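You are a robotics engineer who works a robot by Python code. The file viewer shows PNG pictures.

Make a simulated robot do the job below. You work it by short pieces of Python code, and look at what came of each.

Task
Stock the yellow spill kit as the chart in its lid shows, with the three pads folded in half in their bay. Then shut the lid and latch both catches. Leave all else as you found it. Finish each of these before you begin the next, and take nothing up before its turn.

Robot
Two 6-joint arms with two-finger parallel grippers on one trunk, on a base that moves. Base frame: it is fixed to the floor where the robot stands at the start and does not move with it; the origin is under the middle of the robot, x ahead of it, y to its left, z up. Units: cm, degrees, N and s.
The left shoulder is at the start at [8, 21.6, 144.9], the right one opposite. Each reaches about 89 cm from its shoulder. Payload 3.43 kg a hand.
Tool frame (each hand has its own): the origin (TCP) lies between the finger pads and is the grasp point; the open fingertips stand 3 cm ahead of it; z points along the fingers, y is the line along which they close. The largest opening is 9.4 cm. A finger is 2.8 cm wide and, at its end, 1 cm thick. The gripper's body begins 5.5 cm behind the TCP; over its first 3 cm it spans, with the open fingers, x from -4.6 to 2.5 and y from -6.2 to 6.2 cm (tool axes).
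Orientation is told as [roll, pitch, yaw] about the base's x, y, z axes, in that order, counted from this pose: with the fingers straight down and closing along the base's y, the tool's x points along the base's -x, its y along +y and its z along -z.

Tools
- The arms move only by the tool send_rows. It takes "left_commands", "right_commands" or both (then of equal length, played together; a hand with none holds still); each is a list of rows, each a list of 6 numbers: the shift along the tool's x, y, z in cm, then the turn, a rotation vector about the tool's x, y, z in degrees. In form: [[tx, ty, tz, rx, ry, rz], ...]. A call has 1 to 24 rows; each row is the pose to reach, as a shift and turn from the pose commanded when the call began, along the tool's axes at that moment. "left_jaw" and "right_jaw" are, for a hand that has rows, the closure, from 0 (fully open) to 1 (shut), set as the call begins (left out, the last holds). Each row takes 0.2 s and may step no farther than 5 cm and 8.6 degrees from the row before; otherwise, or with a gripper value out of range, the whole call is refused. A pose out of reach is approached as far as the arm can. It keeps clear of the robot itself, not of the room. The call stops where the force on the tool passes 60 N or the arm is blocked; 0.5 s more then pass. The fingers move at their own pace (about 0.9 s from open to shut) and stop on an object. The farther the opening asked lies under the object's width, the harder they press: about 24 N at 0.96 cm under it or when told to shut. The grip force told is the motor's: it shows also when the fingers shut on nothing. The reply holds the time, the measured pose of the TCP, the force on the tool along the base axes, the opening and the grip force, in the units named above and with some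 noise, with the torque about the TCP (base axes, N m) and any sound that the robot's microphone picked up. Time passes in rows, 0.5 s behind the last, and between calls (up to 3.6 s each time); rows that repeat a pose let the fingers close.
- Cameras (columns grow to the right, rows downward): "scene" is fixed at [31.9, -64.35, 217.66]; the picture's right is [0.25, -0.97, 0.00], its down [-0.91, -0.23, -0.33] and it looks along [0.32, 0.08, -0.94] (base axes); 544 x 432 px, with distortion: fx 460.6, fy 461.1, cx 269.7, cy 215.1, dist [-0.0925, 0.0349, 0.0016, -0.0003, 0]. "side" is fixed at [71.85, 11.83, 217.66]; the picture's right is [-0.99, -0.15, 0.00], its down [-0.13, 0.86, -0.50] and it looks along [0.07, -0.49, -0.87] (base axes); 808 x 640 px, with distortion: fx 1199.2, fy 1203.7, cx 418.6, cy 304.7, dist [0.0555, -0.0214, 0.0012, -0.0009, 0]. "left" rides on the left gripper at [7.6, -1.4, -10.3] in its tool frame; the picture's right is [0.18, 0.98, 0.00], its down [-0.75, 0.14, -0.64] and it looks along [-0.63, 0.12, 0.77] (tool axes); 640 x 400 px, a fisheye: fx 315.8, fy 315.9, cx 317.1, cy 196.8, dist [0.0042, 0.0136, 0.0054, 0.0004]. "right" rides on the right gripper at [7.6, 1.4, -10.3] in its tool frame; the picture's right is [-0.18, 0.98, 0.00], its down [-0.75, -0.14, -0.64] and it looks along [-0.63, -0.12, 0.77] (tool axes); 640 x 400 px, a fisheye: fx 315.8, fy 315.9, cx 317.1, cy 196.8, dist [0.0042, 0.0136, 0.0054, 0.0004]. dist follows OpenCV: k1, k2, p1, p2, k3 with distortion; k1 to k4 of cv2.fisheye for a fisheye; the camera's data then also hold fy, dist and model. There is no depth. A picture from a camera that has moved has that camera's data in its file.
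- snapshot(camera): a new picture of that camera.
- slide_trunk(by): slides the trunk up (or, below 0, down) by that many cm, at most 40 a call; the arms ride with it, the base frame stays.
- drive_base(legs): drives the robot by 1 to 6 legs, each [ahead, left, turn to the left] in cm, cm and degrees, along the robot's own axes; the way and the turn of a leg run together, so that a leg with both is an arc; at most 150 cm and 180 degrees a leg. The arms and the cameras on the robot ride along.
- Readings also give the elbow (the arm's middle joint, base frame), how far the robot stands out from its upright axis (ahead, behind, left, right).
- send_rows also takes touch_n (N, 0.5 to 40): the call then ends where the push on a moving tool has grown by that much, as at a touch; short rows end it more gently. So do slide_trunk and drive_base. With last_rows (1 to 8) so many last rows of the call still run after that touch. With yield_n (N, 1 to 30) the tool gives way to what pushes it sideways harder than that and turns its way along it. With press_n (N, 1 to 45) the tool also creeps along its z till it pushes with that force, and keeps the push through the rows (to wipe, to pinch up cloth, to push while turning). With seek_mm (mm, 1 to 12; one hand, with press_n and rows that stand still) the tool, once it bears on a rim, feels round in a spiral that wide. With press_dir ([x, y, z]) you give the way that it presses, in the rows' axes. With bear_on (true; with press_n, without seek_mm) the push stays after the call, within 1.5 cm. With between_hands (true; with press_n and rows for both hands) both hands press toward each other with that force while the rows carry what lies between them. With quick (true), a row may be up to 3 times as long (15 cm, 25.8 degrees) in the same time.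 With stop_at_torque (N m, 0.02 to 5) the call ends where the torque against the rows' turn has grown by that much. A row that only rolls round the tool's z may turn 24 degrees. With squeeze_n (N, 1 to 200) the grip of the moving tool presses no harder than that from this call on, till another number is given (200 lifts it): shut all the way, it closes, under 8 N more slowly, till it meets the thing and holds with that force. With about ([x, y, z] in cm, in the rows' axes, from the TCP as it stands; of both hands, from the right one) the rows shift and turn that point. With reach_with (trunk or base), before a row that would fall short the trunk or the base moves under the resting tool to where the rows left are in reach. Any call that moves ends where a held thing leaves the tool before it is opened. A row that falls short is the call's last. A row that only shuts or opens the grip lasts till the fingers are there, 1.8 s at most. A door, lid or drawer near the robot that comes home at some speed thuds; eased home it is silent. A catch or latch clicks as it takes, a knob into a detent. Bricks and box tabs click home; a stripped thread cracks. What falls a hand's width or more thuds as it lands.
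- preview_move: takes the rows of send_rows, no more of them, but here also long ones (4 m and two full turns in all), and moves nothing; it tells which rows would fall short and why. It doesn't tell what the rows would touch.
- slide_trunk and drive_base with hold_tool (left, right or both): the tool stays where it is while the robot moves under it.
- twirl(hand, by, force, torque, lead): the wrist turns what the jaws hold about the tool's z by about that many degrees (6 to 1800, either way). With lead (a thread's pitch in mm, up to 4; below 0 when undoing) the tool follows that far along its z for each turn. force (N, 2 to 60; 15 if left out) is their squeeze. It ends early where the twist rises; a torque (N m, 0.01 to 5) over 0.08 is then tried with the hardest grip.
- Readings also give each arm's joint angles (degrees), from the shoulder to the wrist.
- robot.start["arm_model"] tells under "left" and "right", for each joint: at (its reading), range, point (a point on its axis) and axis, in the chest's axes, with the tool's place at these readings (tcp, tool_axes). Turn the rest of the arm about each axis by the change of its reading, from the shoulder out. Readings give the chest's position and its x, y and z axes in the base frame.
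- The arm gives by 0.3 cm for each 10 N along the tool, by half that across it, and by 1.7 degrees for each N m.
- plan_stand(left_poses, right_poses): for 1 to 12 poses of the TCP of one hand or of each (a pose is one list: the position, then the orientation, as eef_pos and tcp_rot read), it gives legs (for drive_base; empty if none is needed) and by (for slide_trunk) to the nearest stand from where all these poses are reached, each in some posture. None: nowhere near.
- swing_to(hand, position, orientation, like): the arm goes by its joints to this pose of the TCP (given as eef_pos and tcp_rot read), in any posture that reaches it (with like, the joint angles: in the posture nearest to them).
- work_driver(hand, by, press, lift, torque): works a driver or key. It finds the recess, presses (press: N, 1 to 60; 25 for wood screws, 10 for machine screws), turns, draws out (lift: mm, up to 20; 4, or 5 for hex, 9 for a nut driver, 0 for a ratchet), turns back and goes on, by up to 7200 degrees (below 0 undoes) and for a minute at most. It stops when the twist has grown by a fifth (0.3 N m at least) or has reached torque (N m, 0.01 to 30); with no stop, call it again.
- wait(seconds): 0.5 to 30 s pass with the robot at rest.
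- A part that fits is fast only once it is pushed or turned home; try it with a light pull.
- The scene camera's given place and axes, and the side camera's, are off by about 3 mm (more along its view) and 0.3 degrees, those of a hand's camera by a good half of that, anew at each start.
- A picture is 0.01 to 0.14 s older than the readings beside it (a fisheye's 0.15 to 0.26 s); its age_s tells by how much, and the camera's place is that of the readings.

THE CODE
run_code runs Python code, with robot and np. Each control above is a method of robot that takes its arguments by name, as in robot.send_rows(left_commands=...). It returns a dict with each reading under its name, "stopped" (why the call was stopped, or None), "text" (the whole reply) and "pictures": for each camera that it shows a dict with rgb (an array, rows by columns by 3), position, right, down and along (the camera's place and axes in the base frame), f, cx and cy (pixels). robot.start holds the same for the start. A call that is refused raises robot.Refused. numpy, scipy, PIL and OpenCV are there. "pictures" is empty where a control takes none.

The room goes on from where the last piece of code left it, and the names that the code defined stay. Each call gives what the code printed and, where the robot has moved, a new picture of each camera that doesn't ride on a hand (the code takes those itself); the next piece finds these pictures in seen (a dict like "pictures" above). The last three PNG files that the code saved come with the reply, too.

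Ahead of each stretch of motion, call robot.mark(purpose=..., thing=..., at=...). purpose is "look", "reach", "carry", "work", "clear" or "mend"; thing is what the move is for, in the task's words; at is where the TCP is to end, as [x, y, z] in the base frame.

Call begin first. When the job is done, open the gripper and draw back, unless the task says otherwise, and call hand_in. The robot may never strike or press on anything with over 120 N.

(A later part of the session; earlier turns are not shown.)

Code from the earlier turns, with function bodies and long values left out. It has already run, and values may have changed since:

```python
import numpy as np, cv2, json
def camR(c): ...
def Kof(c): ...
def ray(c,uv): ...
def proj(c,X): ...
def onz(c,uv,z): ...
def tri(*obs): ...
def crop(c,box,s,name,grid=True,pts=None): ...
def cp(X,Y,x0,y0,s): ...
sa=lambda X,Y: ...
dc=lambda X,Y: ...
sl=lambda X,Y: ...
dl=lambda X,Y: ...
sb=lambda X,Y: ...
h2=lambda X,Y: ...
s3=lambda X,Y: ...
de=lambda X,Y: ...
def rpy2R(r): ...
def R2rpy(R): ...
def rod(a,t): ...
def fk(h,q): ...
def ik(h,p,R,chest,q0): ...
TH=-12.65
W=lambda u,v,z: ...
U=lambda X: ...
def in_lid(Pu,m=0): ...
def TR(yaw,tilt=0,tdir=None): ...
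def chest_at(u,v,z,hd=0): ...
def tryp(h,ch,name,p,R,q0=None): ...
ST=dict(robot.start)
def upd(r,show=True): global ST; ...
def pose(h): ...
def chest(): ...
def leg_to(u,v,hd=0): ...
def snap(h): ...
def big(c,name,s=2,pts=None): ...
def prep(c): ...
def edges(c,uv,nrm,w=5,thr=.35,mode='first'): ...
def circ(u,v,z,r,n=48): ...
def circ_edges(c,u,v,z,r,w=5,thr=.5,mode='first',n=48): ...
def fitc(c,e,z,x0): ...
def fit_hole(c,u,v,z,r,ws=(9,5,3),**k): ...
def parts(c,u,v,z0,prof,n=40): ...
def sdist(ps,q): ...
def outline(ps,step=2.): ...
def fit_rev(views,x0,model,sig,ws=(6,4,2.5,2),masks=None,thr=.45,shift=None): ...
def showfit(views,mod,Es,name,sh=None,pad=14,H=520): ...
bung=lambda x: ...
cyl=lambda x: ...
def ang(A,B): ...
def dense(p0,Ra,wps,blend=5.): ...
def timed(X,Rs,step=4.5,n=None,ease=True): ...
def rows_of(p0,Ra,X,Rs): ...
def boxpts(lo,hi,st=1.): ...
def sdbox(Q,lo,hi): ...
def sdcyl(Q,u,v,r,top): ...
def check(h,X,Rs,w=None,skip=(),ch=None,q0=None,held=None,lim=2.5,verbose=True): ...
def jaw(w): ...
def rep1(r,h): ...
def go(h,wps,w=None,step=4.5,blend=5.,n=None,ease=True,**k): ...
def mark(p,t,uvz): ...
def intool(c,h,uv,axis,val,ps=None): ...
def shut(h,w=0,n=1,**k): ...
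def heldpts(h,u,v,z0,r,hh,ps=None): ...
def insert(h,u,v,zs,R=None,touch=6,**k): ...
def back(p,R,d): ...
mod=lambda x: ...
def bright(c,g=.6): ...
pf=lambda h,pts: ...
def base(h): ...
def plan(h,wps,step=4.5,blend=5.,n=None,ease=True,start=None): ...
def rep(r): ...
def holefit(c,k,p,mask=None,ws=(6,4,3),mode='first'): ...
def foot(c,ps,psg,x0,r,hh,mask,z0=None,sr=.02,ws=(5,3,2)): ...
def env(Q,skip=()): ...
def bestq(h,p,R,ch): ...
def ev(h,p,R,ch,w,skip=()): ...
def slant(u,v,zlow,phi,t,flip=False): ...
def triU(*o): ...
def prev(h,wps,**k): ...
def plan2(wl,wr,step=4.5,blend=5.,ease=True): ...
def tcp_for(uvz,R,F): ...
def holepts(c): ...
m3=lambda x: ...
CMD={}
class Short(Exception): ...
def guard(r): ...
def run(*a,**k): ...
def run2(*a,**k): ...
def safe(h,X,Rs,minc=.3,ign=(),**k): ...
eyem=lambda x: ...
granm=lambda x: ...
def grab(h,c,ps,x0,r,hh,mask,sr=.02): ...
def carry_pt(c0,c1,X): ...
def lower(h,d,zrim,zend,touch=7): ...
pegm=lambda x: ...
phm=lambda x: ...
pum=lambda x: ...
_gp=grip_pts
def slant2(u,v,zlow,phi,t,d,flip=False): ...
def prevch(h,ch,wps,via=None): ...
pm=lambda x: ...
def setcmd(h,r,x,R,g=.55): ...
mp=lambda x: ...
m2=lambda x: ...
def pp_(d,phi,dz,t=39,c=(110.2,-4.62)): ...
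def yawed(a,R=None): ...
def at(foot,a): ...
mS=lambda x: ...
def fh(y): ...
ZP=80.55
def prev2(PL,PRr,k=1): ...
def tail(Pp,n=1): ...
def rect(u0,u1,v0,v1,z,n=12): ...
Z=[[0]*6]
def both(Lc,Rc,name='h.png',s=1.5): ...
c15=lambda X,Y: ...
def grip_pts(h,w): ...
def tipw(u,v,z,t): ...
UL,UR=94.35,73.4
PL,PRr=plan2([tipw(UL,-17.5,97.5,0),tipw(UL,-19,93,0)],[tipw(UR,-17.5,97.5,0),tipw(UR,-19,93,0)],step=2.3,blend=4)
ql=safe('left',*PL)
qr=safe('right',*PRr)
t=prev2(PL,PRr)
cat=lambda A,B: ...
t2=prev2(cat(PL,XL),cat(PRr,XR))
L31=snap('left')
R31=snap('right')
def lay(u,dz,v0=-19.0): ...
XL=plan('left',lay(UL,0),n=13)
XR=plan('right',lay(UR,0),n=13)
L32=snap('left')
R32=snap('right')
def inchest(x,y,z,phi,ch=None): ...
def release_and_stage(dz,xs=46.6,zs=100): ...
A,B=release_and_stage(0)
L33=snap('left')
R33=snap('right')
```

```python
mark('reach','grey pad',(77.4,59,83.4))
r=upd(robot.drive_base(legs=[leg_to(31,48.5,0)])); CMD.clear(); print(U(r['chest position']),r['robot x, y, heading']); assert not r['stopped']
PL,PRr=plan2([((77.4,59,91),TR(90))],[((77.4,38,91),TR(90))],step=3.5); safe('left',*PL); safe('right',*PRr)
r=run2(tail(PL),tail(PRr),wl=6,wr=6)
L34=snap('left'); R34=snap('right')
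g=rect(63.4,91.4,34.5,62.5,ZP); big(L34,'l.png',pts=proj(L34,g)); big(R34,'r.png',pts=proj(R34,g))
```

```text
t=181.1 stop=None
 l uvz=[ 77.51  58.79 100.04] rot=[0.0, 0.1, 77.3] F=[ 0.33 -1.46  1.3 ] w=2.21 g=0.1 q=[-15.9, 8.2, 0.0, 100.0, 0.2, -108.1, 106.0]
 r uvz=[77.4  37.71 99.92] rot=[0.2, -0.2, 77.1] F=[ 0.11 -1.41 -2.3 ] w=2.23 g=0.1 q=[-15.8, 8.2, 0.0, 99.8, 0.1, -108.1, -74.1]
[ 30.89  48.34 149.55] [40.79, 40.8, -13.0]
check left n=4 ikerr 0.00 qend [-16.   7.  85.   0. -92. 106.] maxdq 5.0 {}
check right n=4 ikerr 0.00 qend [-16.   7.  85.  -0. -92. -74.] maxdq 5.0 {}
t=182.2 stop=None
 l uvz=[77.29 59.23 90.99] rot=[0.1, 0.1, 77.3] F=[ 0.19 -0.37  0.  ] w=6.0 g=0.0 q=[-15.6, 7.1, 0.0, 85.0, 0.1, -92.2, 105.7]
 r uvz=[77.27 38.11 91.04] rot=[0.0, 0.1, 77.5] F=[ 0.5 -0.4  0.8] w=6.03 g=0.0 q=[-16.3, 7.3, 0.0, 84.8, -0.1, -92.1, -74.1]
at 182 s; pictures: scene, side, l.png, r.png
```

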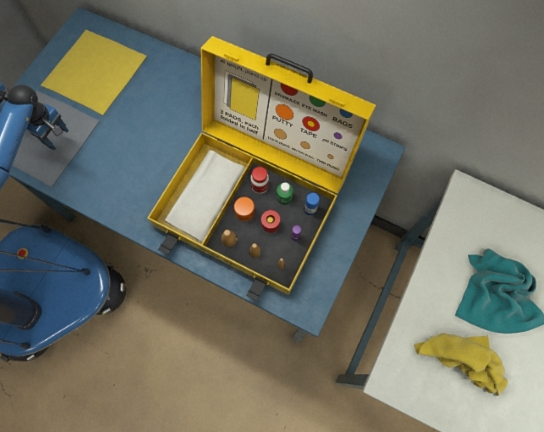

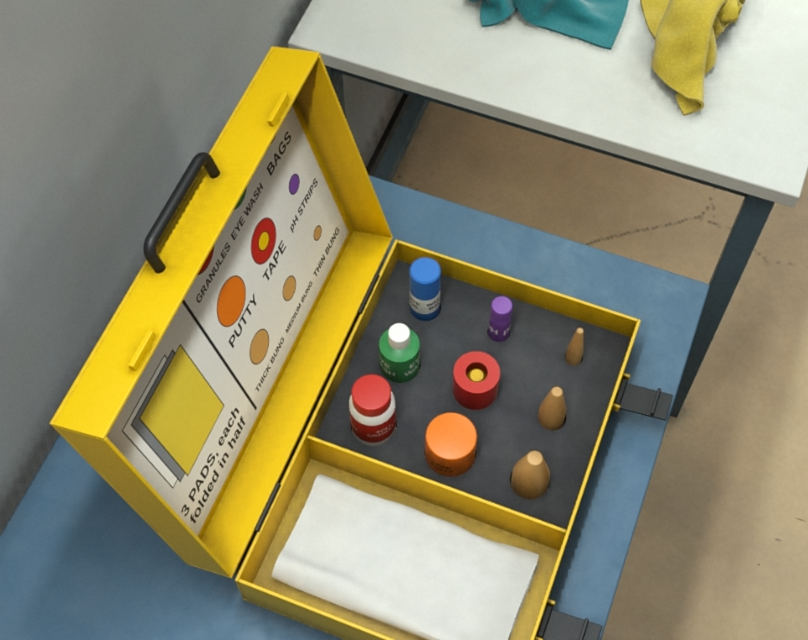

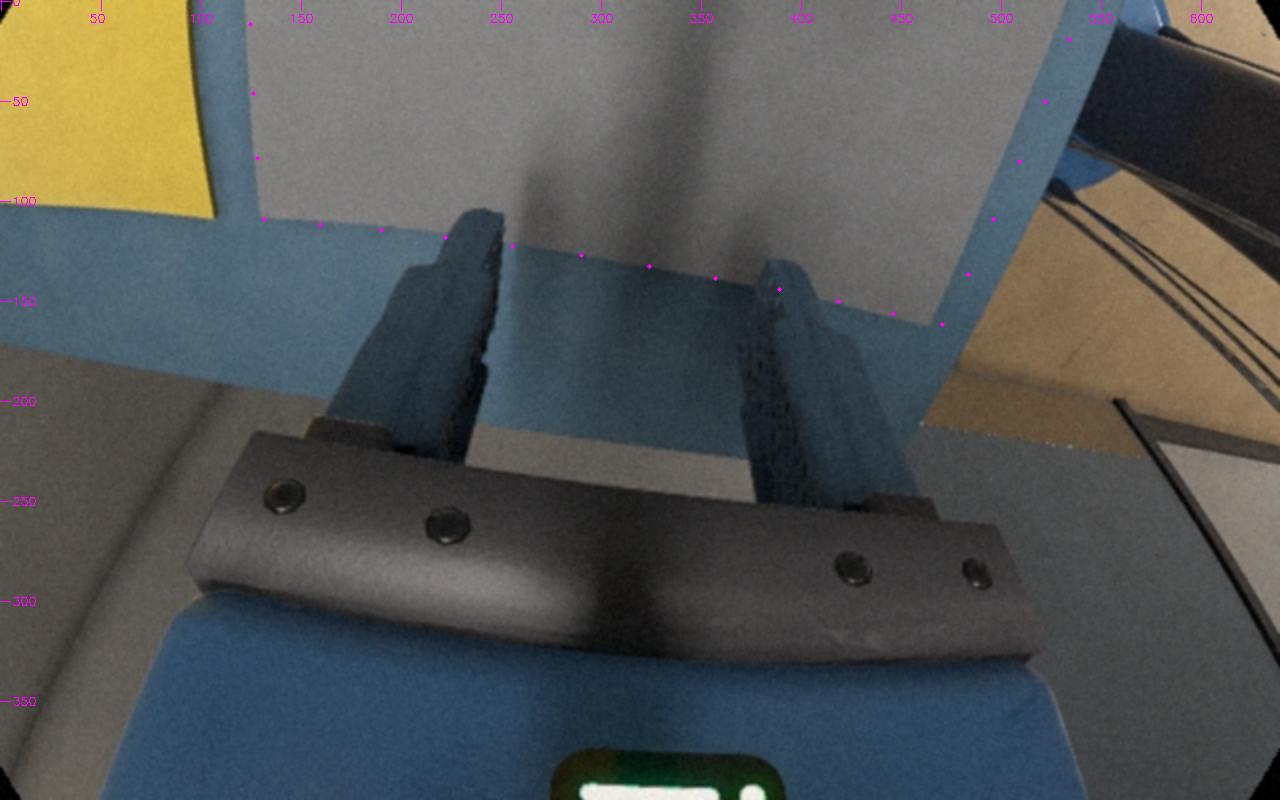

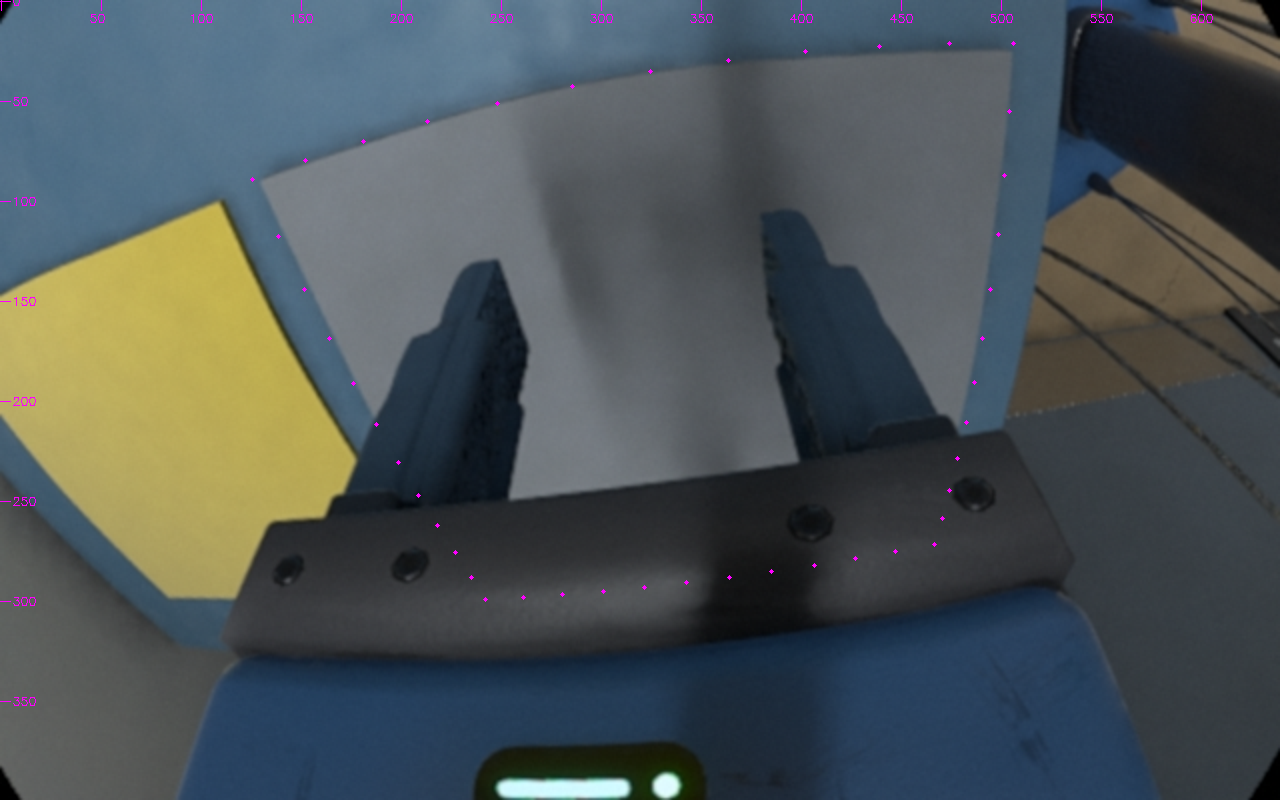

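```python
cl=U(onz(L34,[(128.5,108),(464,162.5)],ZP)); cr=U(onz(R34,[(130,90),(505.5,25)],ZP-.2)); print(cl,cr)
print('yellow',U(onz(L34,[(107,108.5)],ZP)),U(onz(R34,[(110,100),(84,298)],ZP-.2)))
ul=cl[:,0].mean()-.17; ur=cr[:,0].mean()+.15; vc=(cl[:,1].mean()+cr[:,1].mean())/2; print(ul,ur,vc)
def pinch(pl,pr,R):
    PL,PRr=plan2([((*pl,84.0),R)],[((*pr,83.9),R)],step=3.5); safe('left',*PL); safe('right',*PRr)
    r=run2(PL,PRr,show=False)
    r=upd(robot.send_rows(left_commands=Z*6,right_commands=Z*6,press_n=7)); CMD.clear()
    assert min(r['left_wrist_force'][2],r['right_wrist_force'][2])>2
    r=upd(robot.send_rows(left_commands=Z*6,right_commands=Z*6,left_jaw=1,right_jaw=1,press_n=7)); CMD.clear()
pinch((ul,vc+10.5),(ur,vc-10.5),TR(90))
L35=snap('left'); R35=snap('right'); both(L35,R35)
```

```text
[[91.69 62.42 80.55]
 [64.03 62.72 80.55]] [[91.22 34.7  80.35]
 [63.31 34.83 80.35]]
yellow [93.82 62.61 80.55] [[ 93.49  34.88  80.35]
 [121.29  62.33  80.35]]
77.68746219584156 77.41489832066168 48.66606749502829
check left n=4 ikerr 0.00 qend [-16.  10.  68.  -0. -78. 106.] maxdq 6.0 {'fing-table': (0.5, 3)}
check right n=4 ikerr 0.00 qend [-16.  10.  68.   0. -78. -74.] maxdq 6.0 {'fing-table': (0.4, 3)}
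t=185.0 stop=None
 l uvz=[77.66 59.19 83.4 ] rot=[-0.1, 0.1, 77.3] F=[-0.45  0.62  5.2 ] w=5.98 g=0.0 q=[-15.5, 10.6, 0.0, 66.4, 0.1, -76.9, 105.6]
 r uvz=[77.48 38.24 83.3 ] rot=[-0.1, 0.0, 77.4] F=[-1.29 -2.03  4.4 ] w=6.03 g=0.0 q=[-16.3, 10.7, 0.0, 66.0, 0.0, -76.7, -73.9]
t=191.1 stop=None
 l uvz=[77.68 59.14 83.37] rot=[-0.4, -0.2, 77.2] F=[0.47 2.46 7.3 ] w=0.72 g=20.9 q=[-15.8, 10.6, 0.0, 66.4, -0.3, -76.7, 105.9]
 r uvz=[77.52 38.29 83.29] rot=[-0.6, 0.0, 77.4] F=[-0.37 -0.19  7.  ] w=0.76 g=12.2 q=[-16.4, 10.5, 0.0, 66.3, -0.1, -76.3, -73.8]
at 191 s; pictures: scene, side, h.png
```

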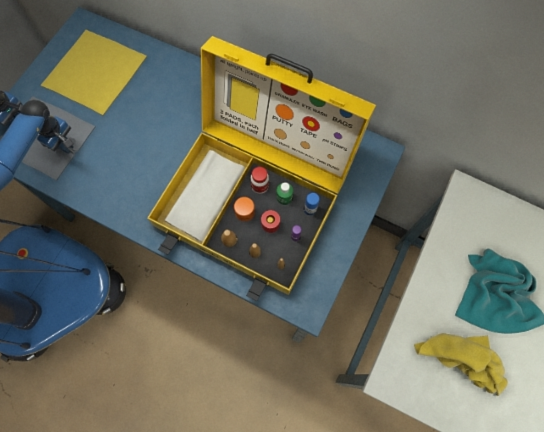

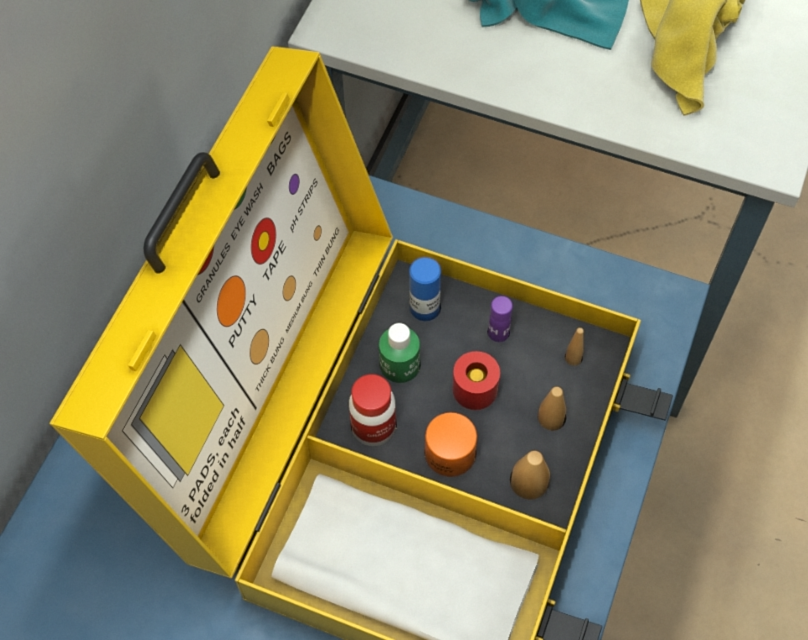

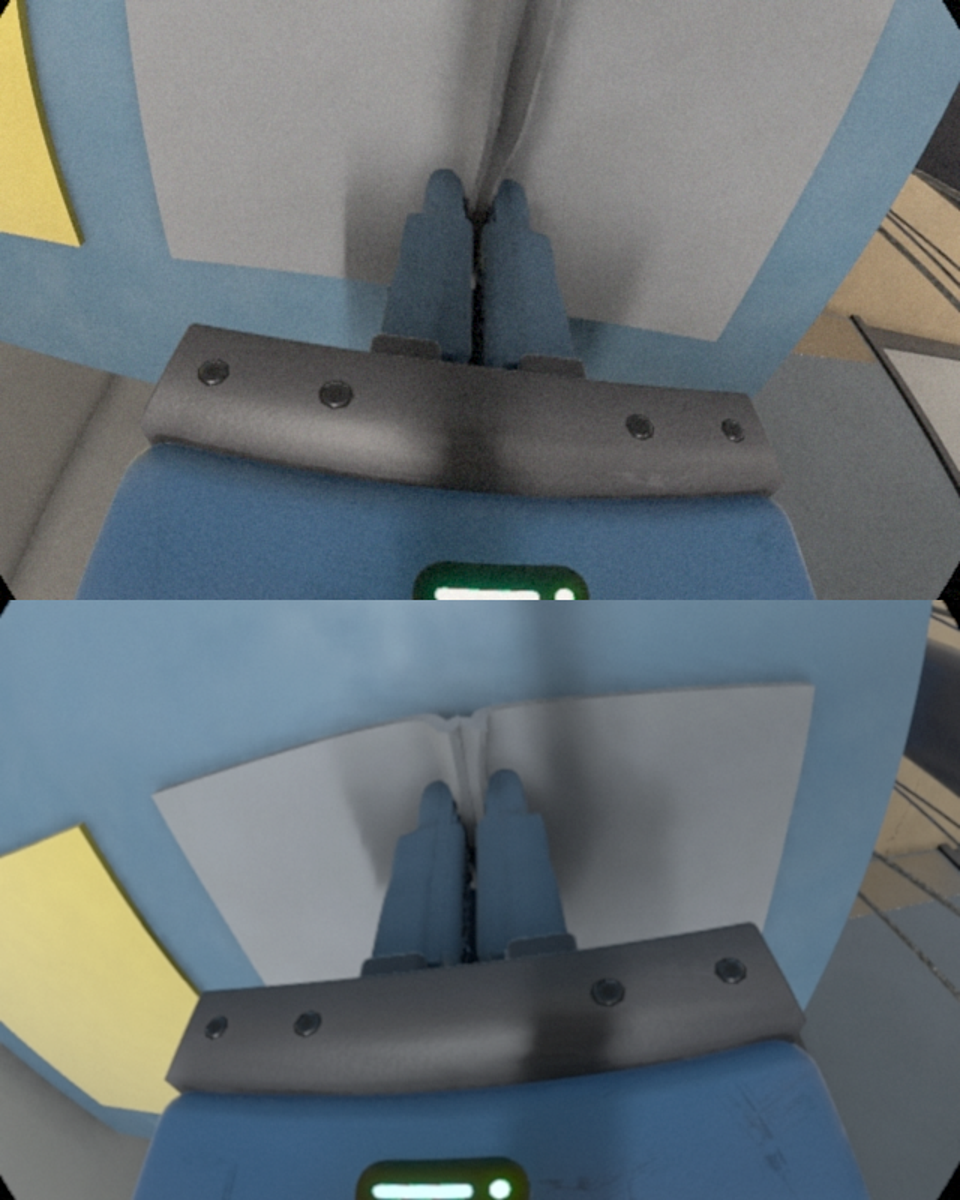

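```python
crop(bright(R35,.6),(250,50,380,180),8,'a.png'); crop(bright(L35,.6),(270,0,400,170),7,'b.png')
```

```text
at 191 s; pictures: a.png, b.png
```

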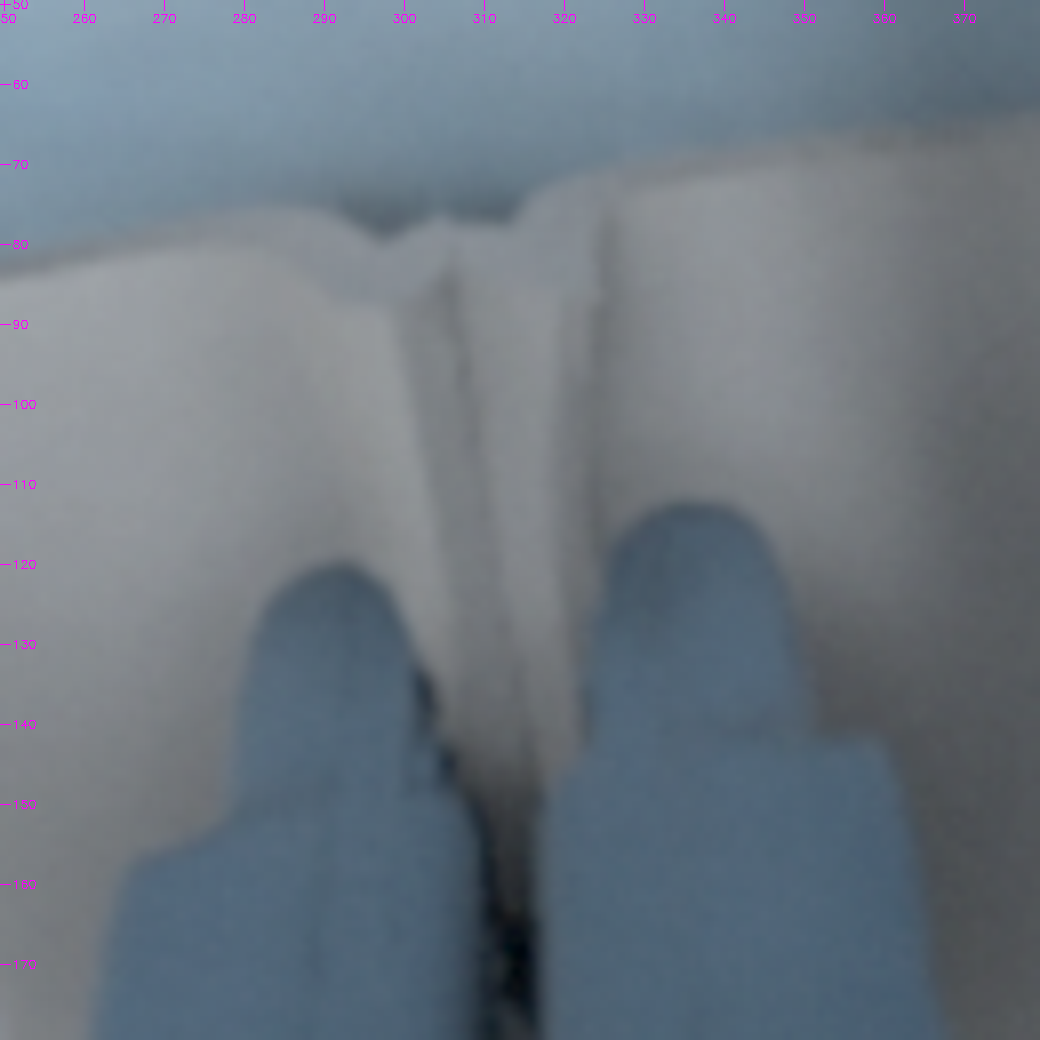

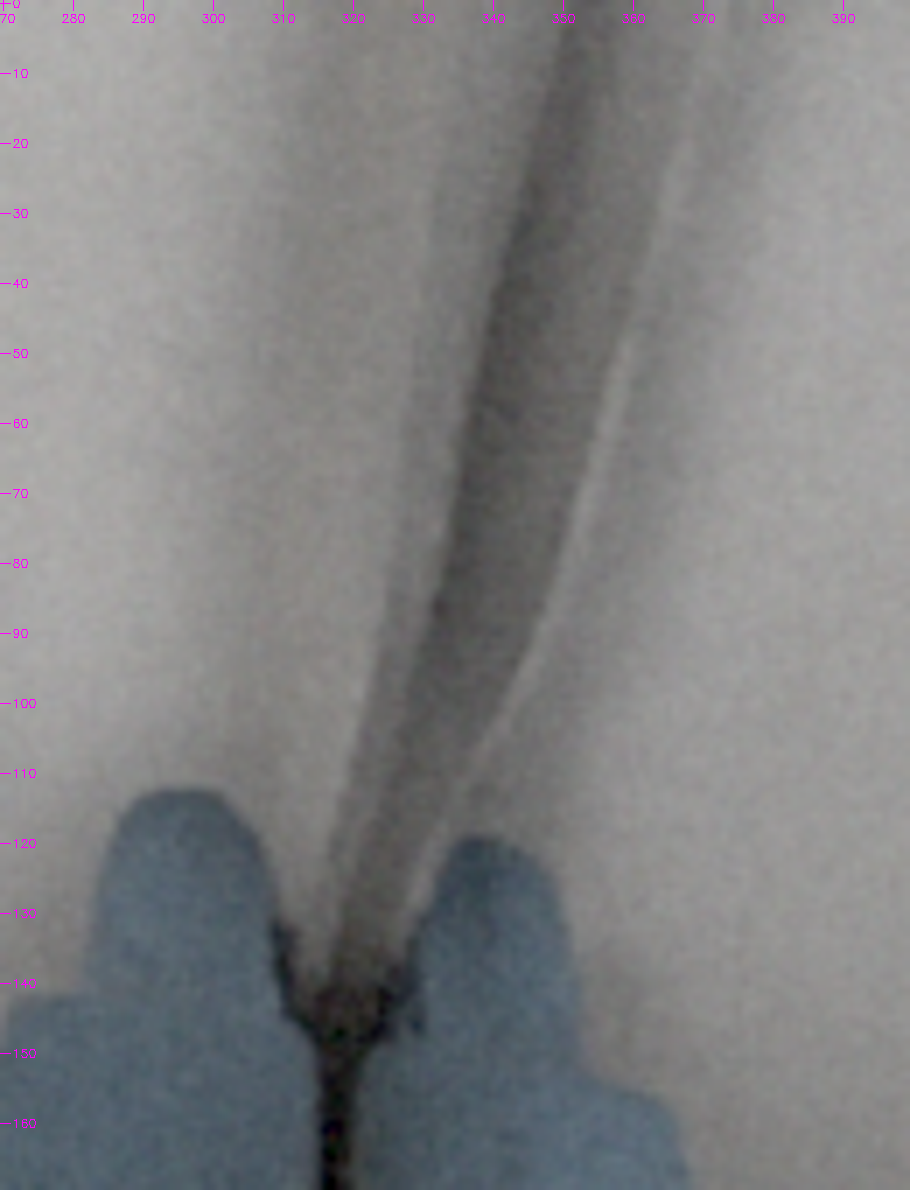

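```python
mark('mend','grey pad',(77.7,59.15,83.4))
r=upd(robot.send_rows(left_commands=Z*4,right_commands=Z*4,left_jaw=jaw(4.6),right_jaw=jaw(4.6),press_n=6)); CMD.clear()
L36=snap('left'); R36=snap('right'); both(L36,R36)
```

```text
t=192.8 stop=None
 l uvz=[77.72 59.19 83.39] rot=[-0.1, 0.0, 77.2] F=[0.68 0.15 5.7 ] w=4.6 g=0.0 q=[-15.5, 10.7, 0.0, 66.3, 0.0, -76.9, 105.5]
 r uvz=[77.5  38.26 83.3 ] rot=[-0.4, 0.2, 77.3] F=[-0.41 -0.91  6.3 ] w=4.54 g=0.2 q=[-16.4, 10.6, 0.0, 66.2, -0.2, -76.5, -73.7]
at 193 s; pictures: scene, side, h.png
```

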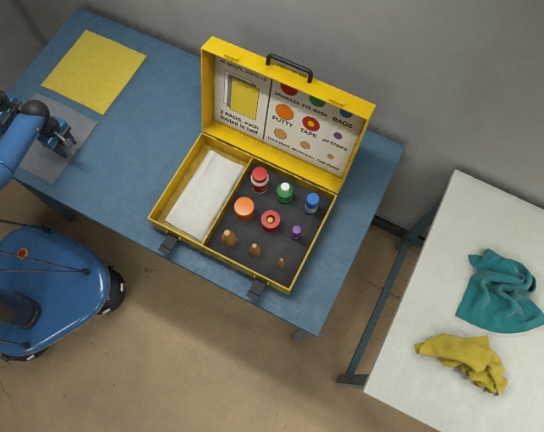

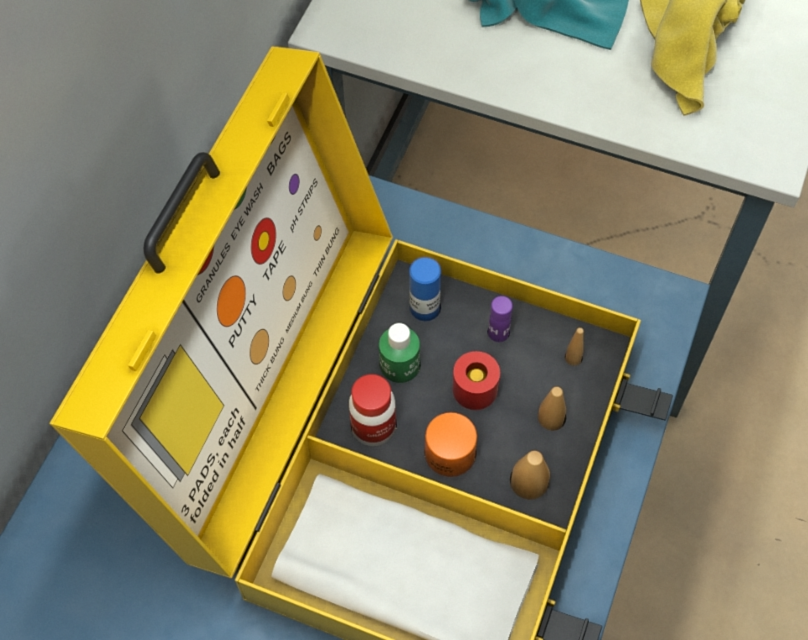

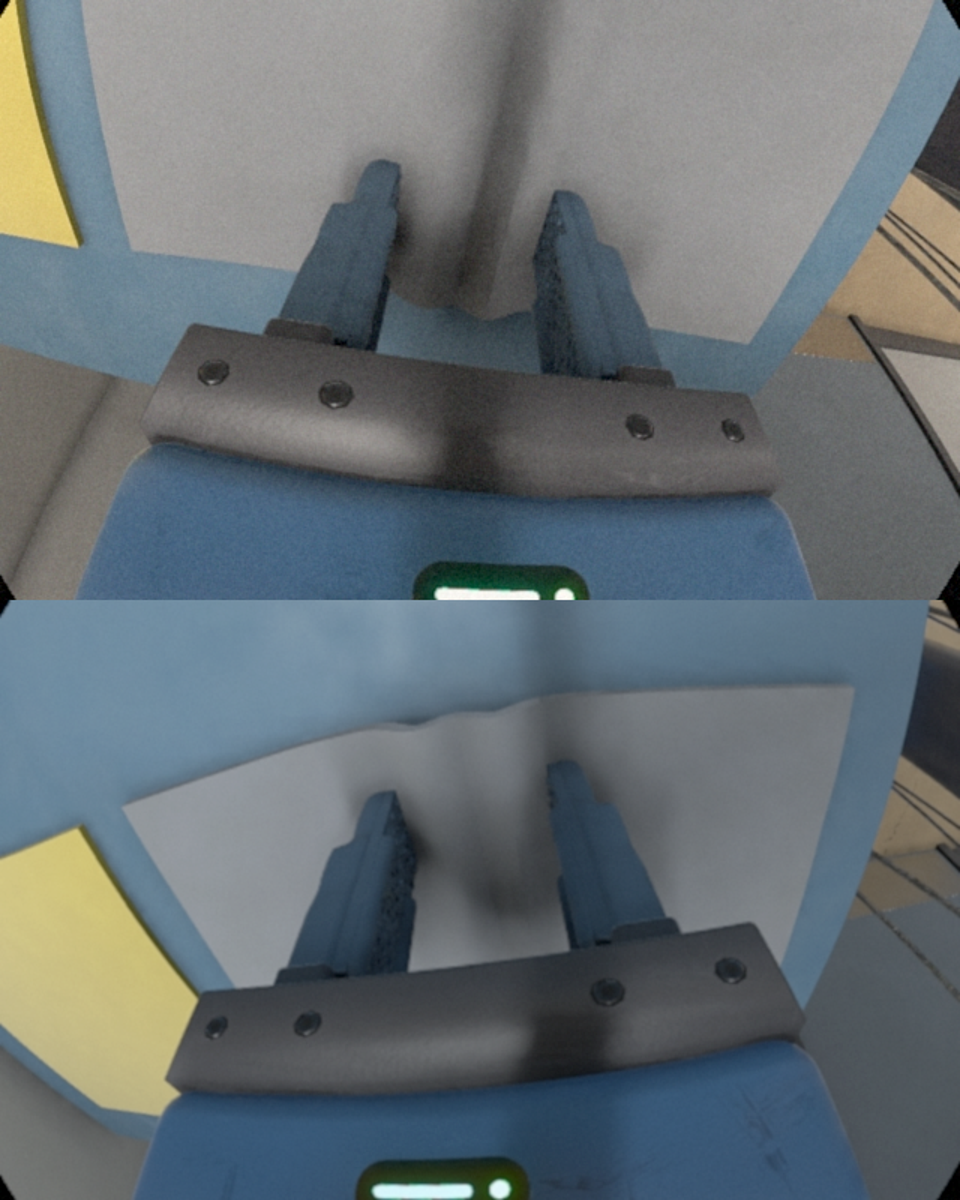

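```python
r=upd(robot.send_rows(left_commands=Z*2,right_commands=Z*2,left_jaw=jaw(6.1),right_jaw=jaw(6.1),press_n=6),False)
up=[[0,0,-.9,0,0,0]]
r=upd(robot.send_rows(left_commands=up,right_commands=up),False)
r=upd(robot.send_rows(left_commands=Z,right_commands=Z,left_jaw=jaw(3.5),right_jaw=jaw(3.5)),False)
r=upd(robot.send_rows(left_commands=Z*7,right_commands=Z*7,press_n=7)); CMD.clear()
La=snap('left'); Ra_=snap('right'); both(La,Ra_,'a.png',1.2)
r=upd(robot.send_rows(left_commands=Z*5,right_commands=Z*5,left_jaw=1,right_jaw=1,press_n=7)); CMD.clear()
L37=snap('left'); R37=snap('right'); both(L37,R37)
```

```text
t=197.0 stop=None
 l uvz=[77.63 59.18 83.39] rot=[-0.2, 0.0, 77.2] F=[-1.69 -0.69  5.2 ] w=3.51 g=0.1 q=[-15.6, 10.5, 0.0, 66.6, 0.0, -76.9, 105.6]
 r uvz=[77.48 38.25 83.33] rot=[-0.4, 0.1, 77.3] F=[-1.1  -0.14  5.5 ] w=3.44 g=0.1 q=[-16.4, 10.5, 0.0, 66.4, -0.2, -76.6, -73.7]
t=203.0 stop=None
 l uvz=[77.69 59.17 83.37] rot=[-0.2, 0.0, 77.2] F=[-0.64 -1.27  7.  ] w=0.58 g=5.0 q=[-15.5, 10.6, 0.0, 66.3, -0.1, -76.8, 105.6]
 r uvz=[77.49 38.29 83.31] rot=[-0.3, -0.1, 77.3] F=[-1.85 -0.42  6.4 ] w=0.68 g=3.5 q=[-16.4, 10.7, 0.0, 66.1, 0.0, -76.6, -73.8]
at 203 s; pictures: scene, side, a.png, h.png
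```

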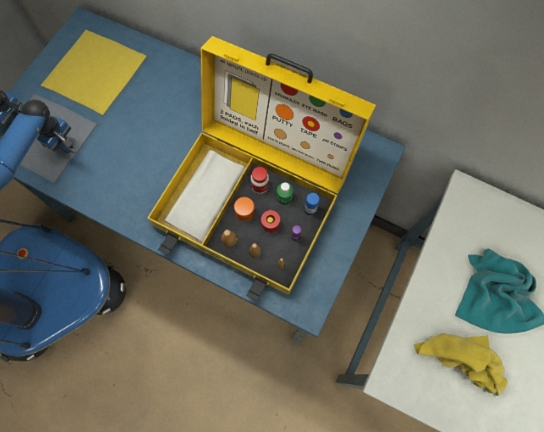

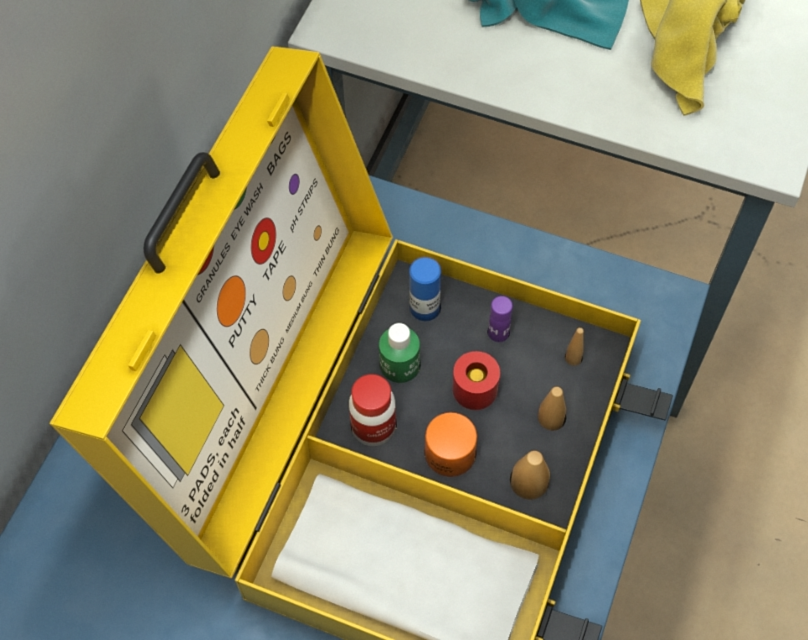

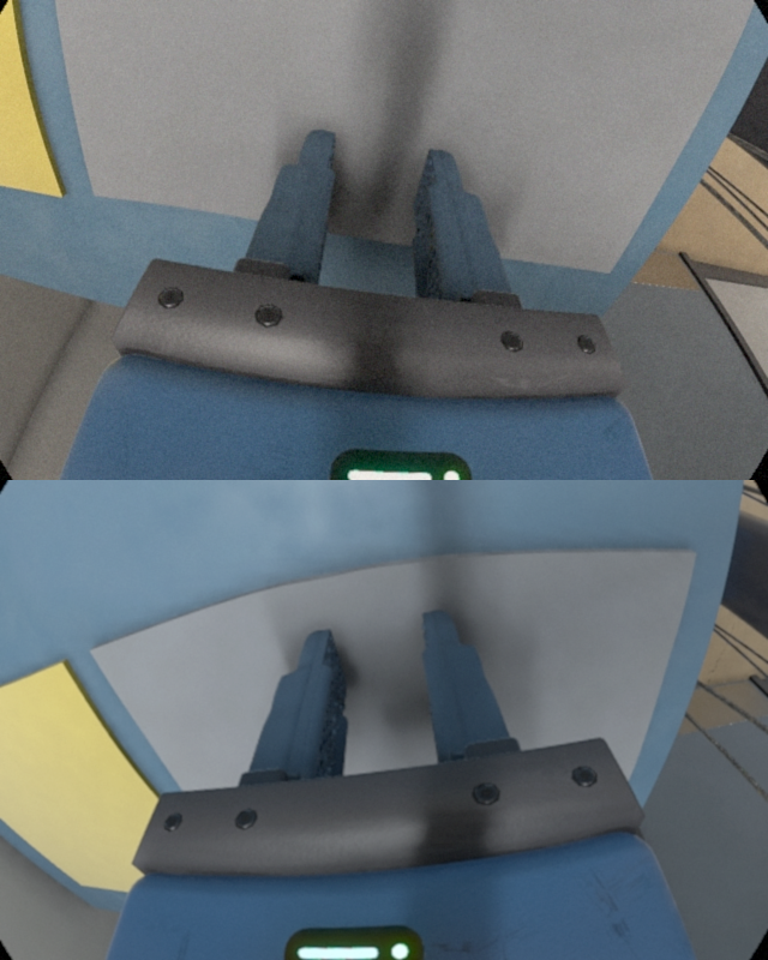

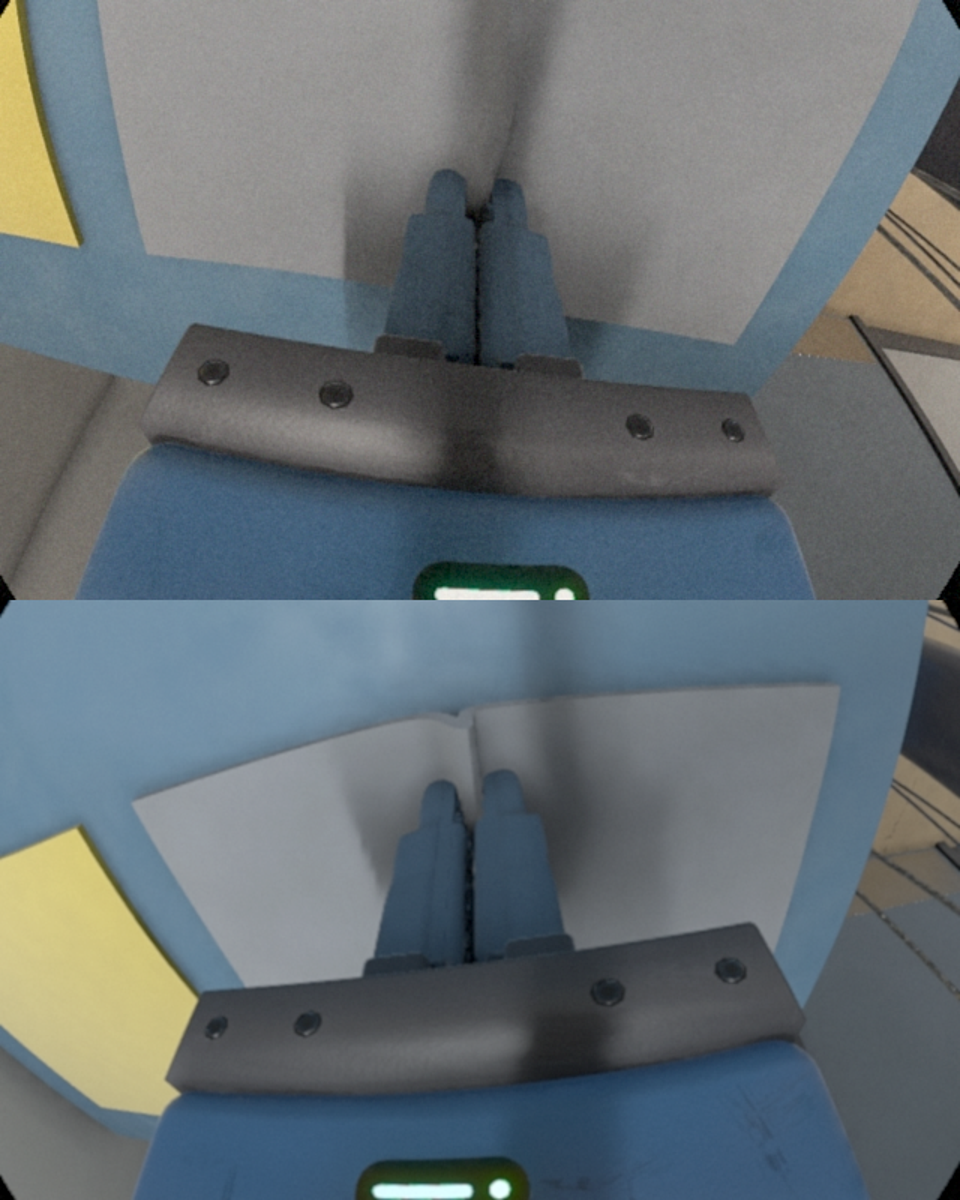

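```python
mark('work','grey pad',(77.7,59.15,103))
up=[[0,0,-.25,0,0,0]]*3
r=upd(robot.send_rows(left_commands=up,right_commands=up,left_jaw=1,right_jaw=1)); CMD.clear()
L38=snap('left'); R38=snap('right'); crop(bright(R38,.6),(250,50,380,180),6,'a.png'); crop(bright(L38,.6),(270,20,400,170),6,'b.png')
```

```text
t=203.7 stop=None
 l uvz=[77.67 59.17 83.41] rot=[-0.1, -0.1, 77.2] F=[ 0.02 -0.1   4.  ] w=0.58 g=4.8 q=[-15.6, 10.5, 0.0, 66.7, -0.1, -77.1, 105.7]
 r uvz=[77.48 38.29 83.36] rot=[-0.2, -0.1, 77.3] F=[-1.68  0.65  3.3 ] w=0.68 g=3.1 q=[-16.4, 10.5, 0.0, 66.6, 0.0, -76.9, -73.8]
at 204 s; pictures: scene, side, a.png, b.png
```

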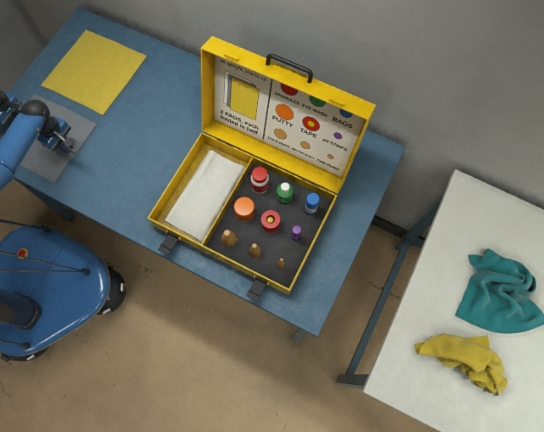

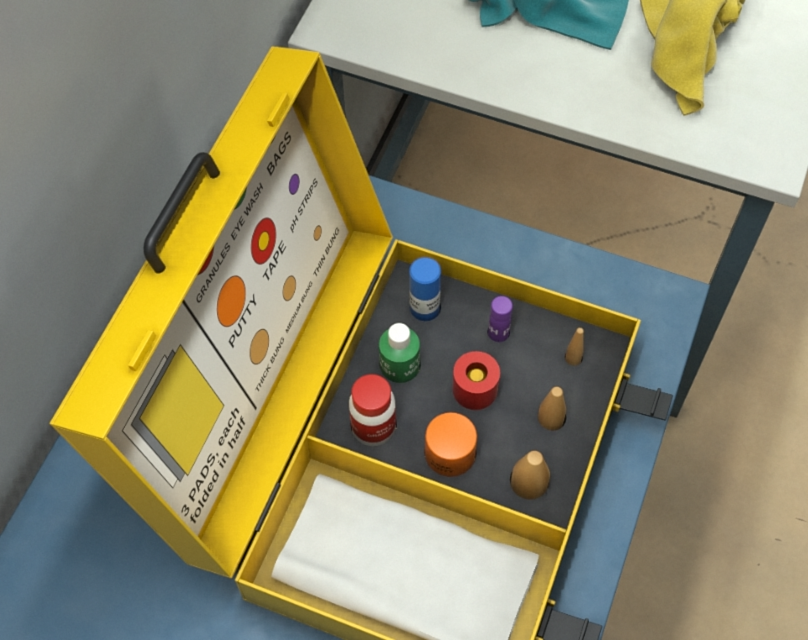

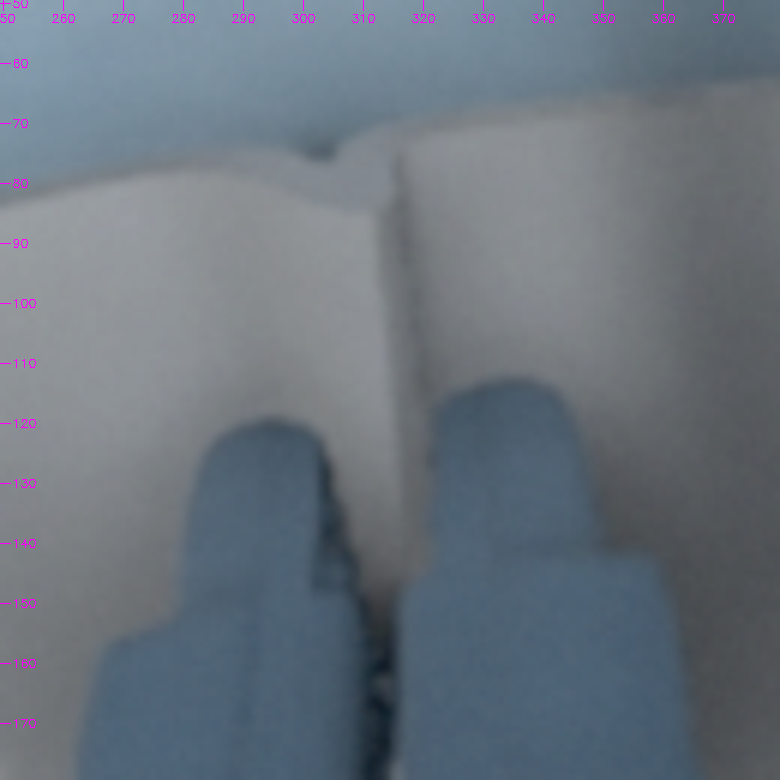

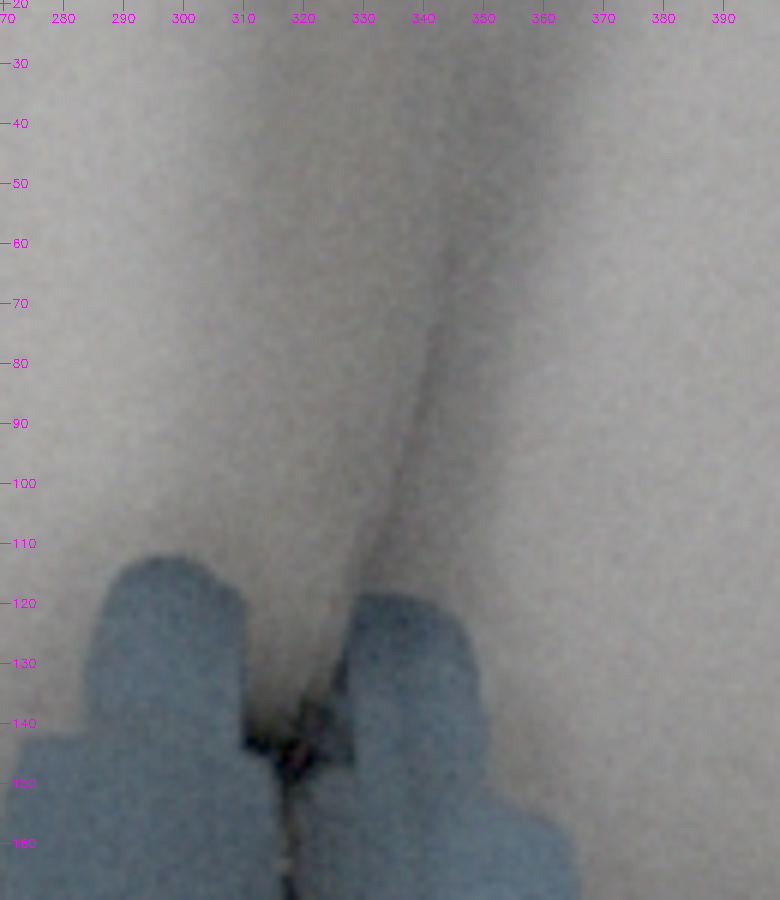

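```python
pl=U(pose('left')[0]); pr=U(pose('right')[0])
PL,PRr=plan2([((pl[0],pl[1],89),TR(90))],[((pr[0],pr[1],89),TR(90))],step=1.5)
r=run2(PL,PRr)
L39=snap('left'); R39=snap('right'); both(L39,R39)
```

```text
t=205.1 stop=None
 l uvz=[77.6  59.18 88.89] rot=[-0.1, -0.1, 77.7] F=[-0.67 -1.59  0.3 ] w=0.58 g=4.6 q=[-15.6, 7.9, 0.0, 80.2, -0.1, -88.0, 106.1]
 r uvz=[77.41 38.24 88.78] rot=[0.3, 0.2, 77.3] F=[-0.34  1.05 -0.2 ] w=0.43 g=23.7 q=[-16.4, 8.2, 0.0, 79.6, -0.1, -88.1, -73.7]
at 205 s; pictures: scene, side, h.png
```

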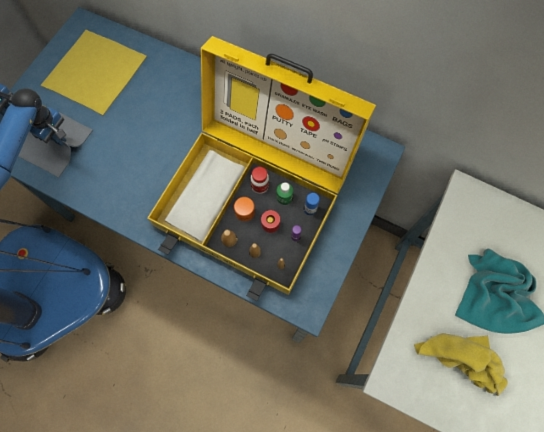

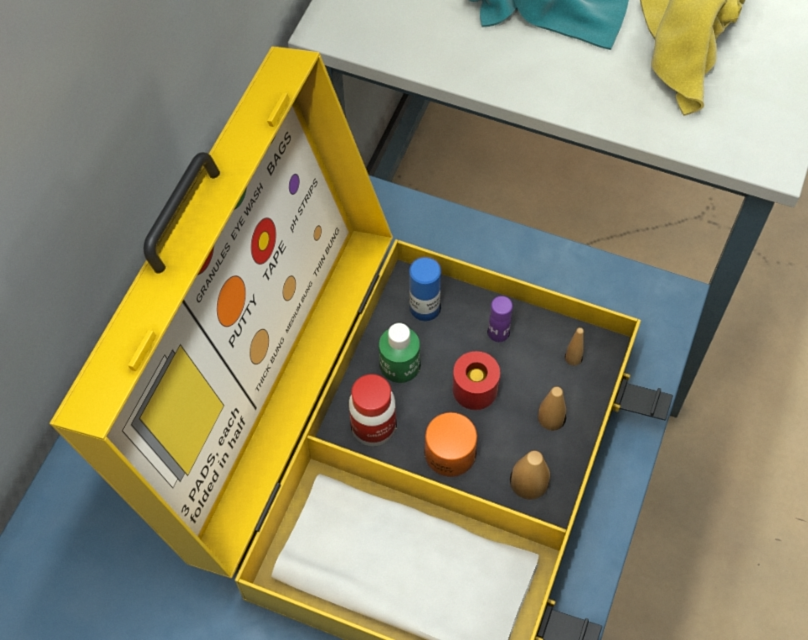

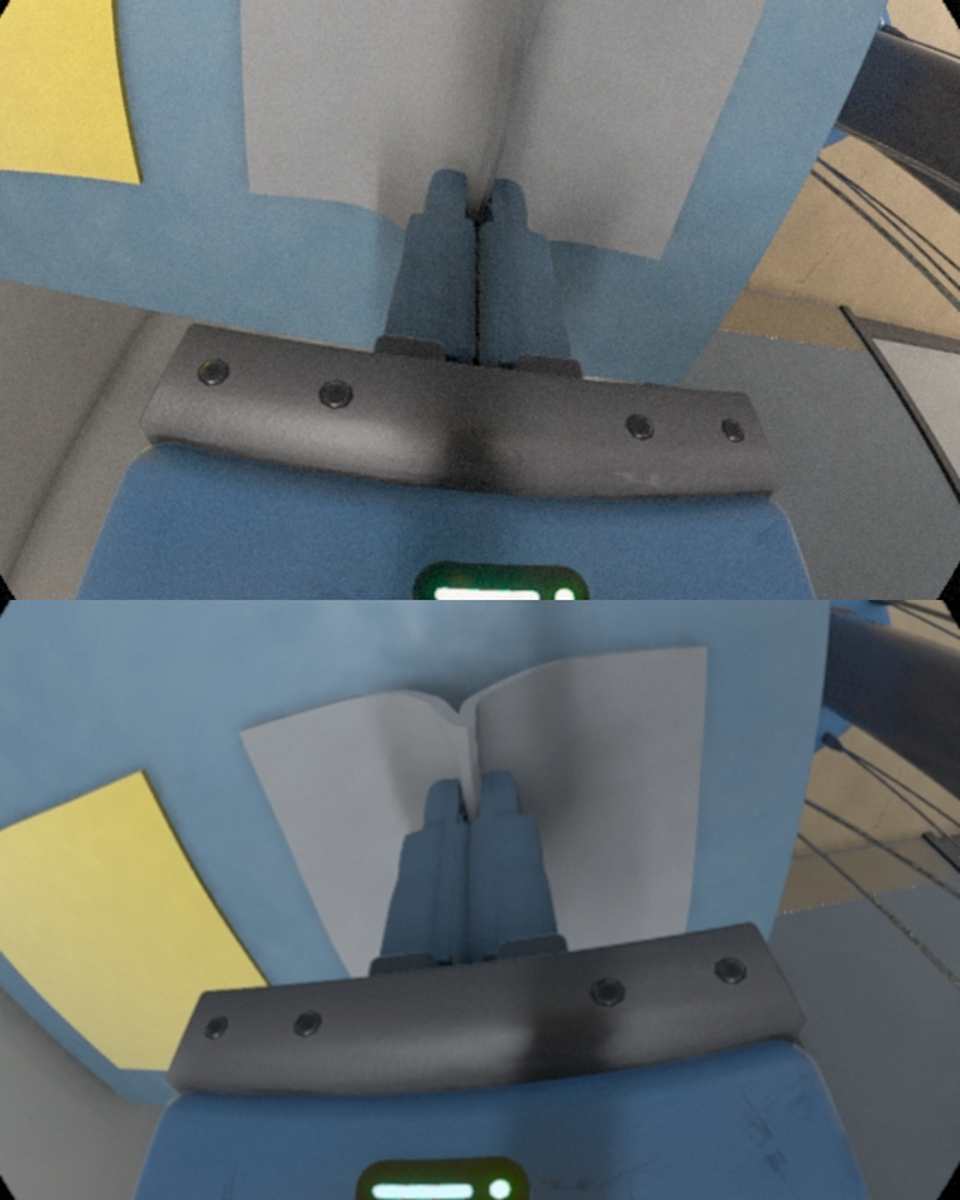

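```python
def pairpath(mwps,half,n=None,step=3.2,blend=4):
    """mwps: [(mid uvz, angle)], starting from the present pair"""
    pl,Rl=base('left'); pr,Rr=base('right'); m0=(pl+pr)/2; d=U(pl-pr); a0=np.degrees(np.arctan2(d[1],d[0]))
    Xm,Rm=timed(*dense(m0,TR(a0),[(m,TR(a)) for m,a in mwps],blend),step,n)
    # keep turns slow enough for the hands' own steps
    e=-Rm[:,:,0]; return (Xm+half*e,Rm),(Xm-half*e,Rm)
def chestpt(x,y,z): return inchest(x,y,z,0)[0]
hd=ST['robot x, y, heading'][2]-TH; half=np.linalg.norm(pose('left')[0]-pose('right')[0])/2; print(hd,half)
m0=U((pose('left')[0]+pose('right')[0])/2)
A,B=pairpath([((m0[0]+.5,m0[1],98),90),(chestpt(49.5,3,104.2),hd+31)],half,n=18)
safe('left',*A); safe('right',*B); t=prev2(A,B); print(t); assert t.startswith('every')
mark('carry','grey pad',(94.3,-8,85.5))
r=run2(A,B)
L40=snap('left'); R40=snap('right'); both(L40,R40)
```

```text
-0.34999999999999964 10.470399944605747
check left n=18 ikerr 0.00 qend [ -15.   29.   77.   -0. -106.   45.] maxdq 5.0 {}
check right n=18 ikerr 0.42 qend [ -31.    6.  110.    0. -115.   -0.] maxdq 6.0 {}
Traceback (most recent call last):
  File "code94", line 12, in <module>
    safe('left',*A); safe('right',*B); t=prev2(A,B); print(t); assert t.startswith('every')
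                     ~~~~^^^^^^^^^^^^
  File "code42", line 12, in safe
    assert e<.06 and not bad,(e,bad); return qs
           ^^^^^^^^^^^^^^^^^
AssertionError: (np.float64(0.417813356007907), {})
at 205 s; pictures: none, as the robot has not moved
```

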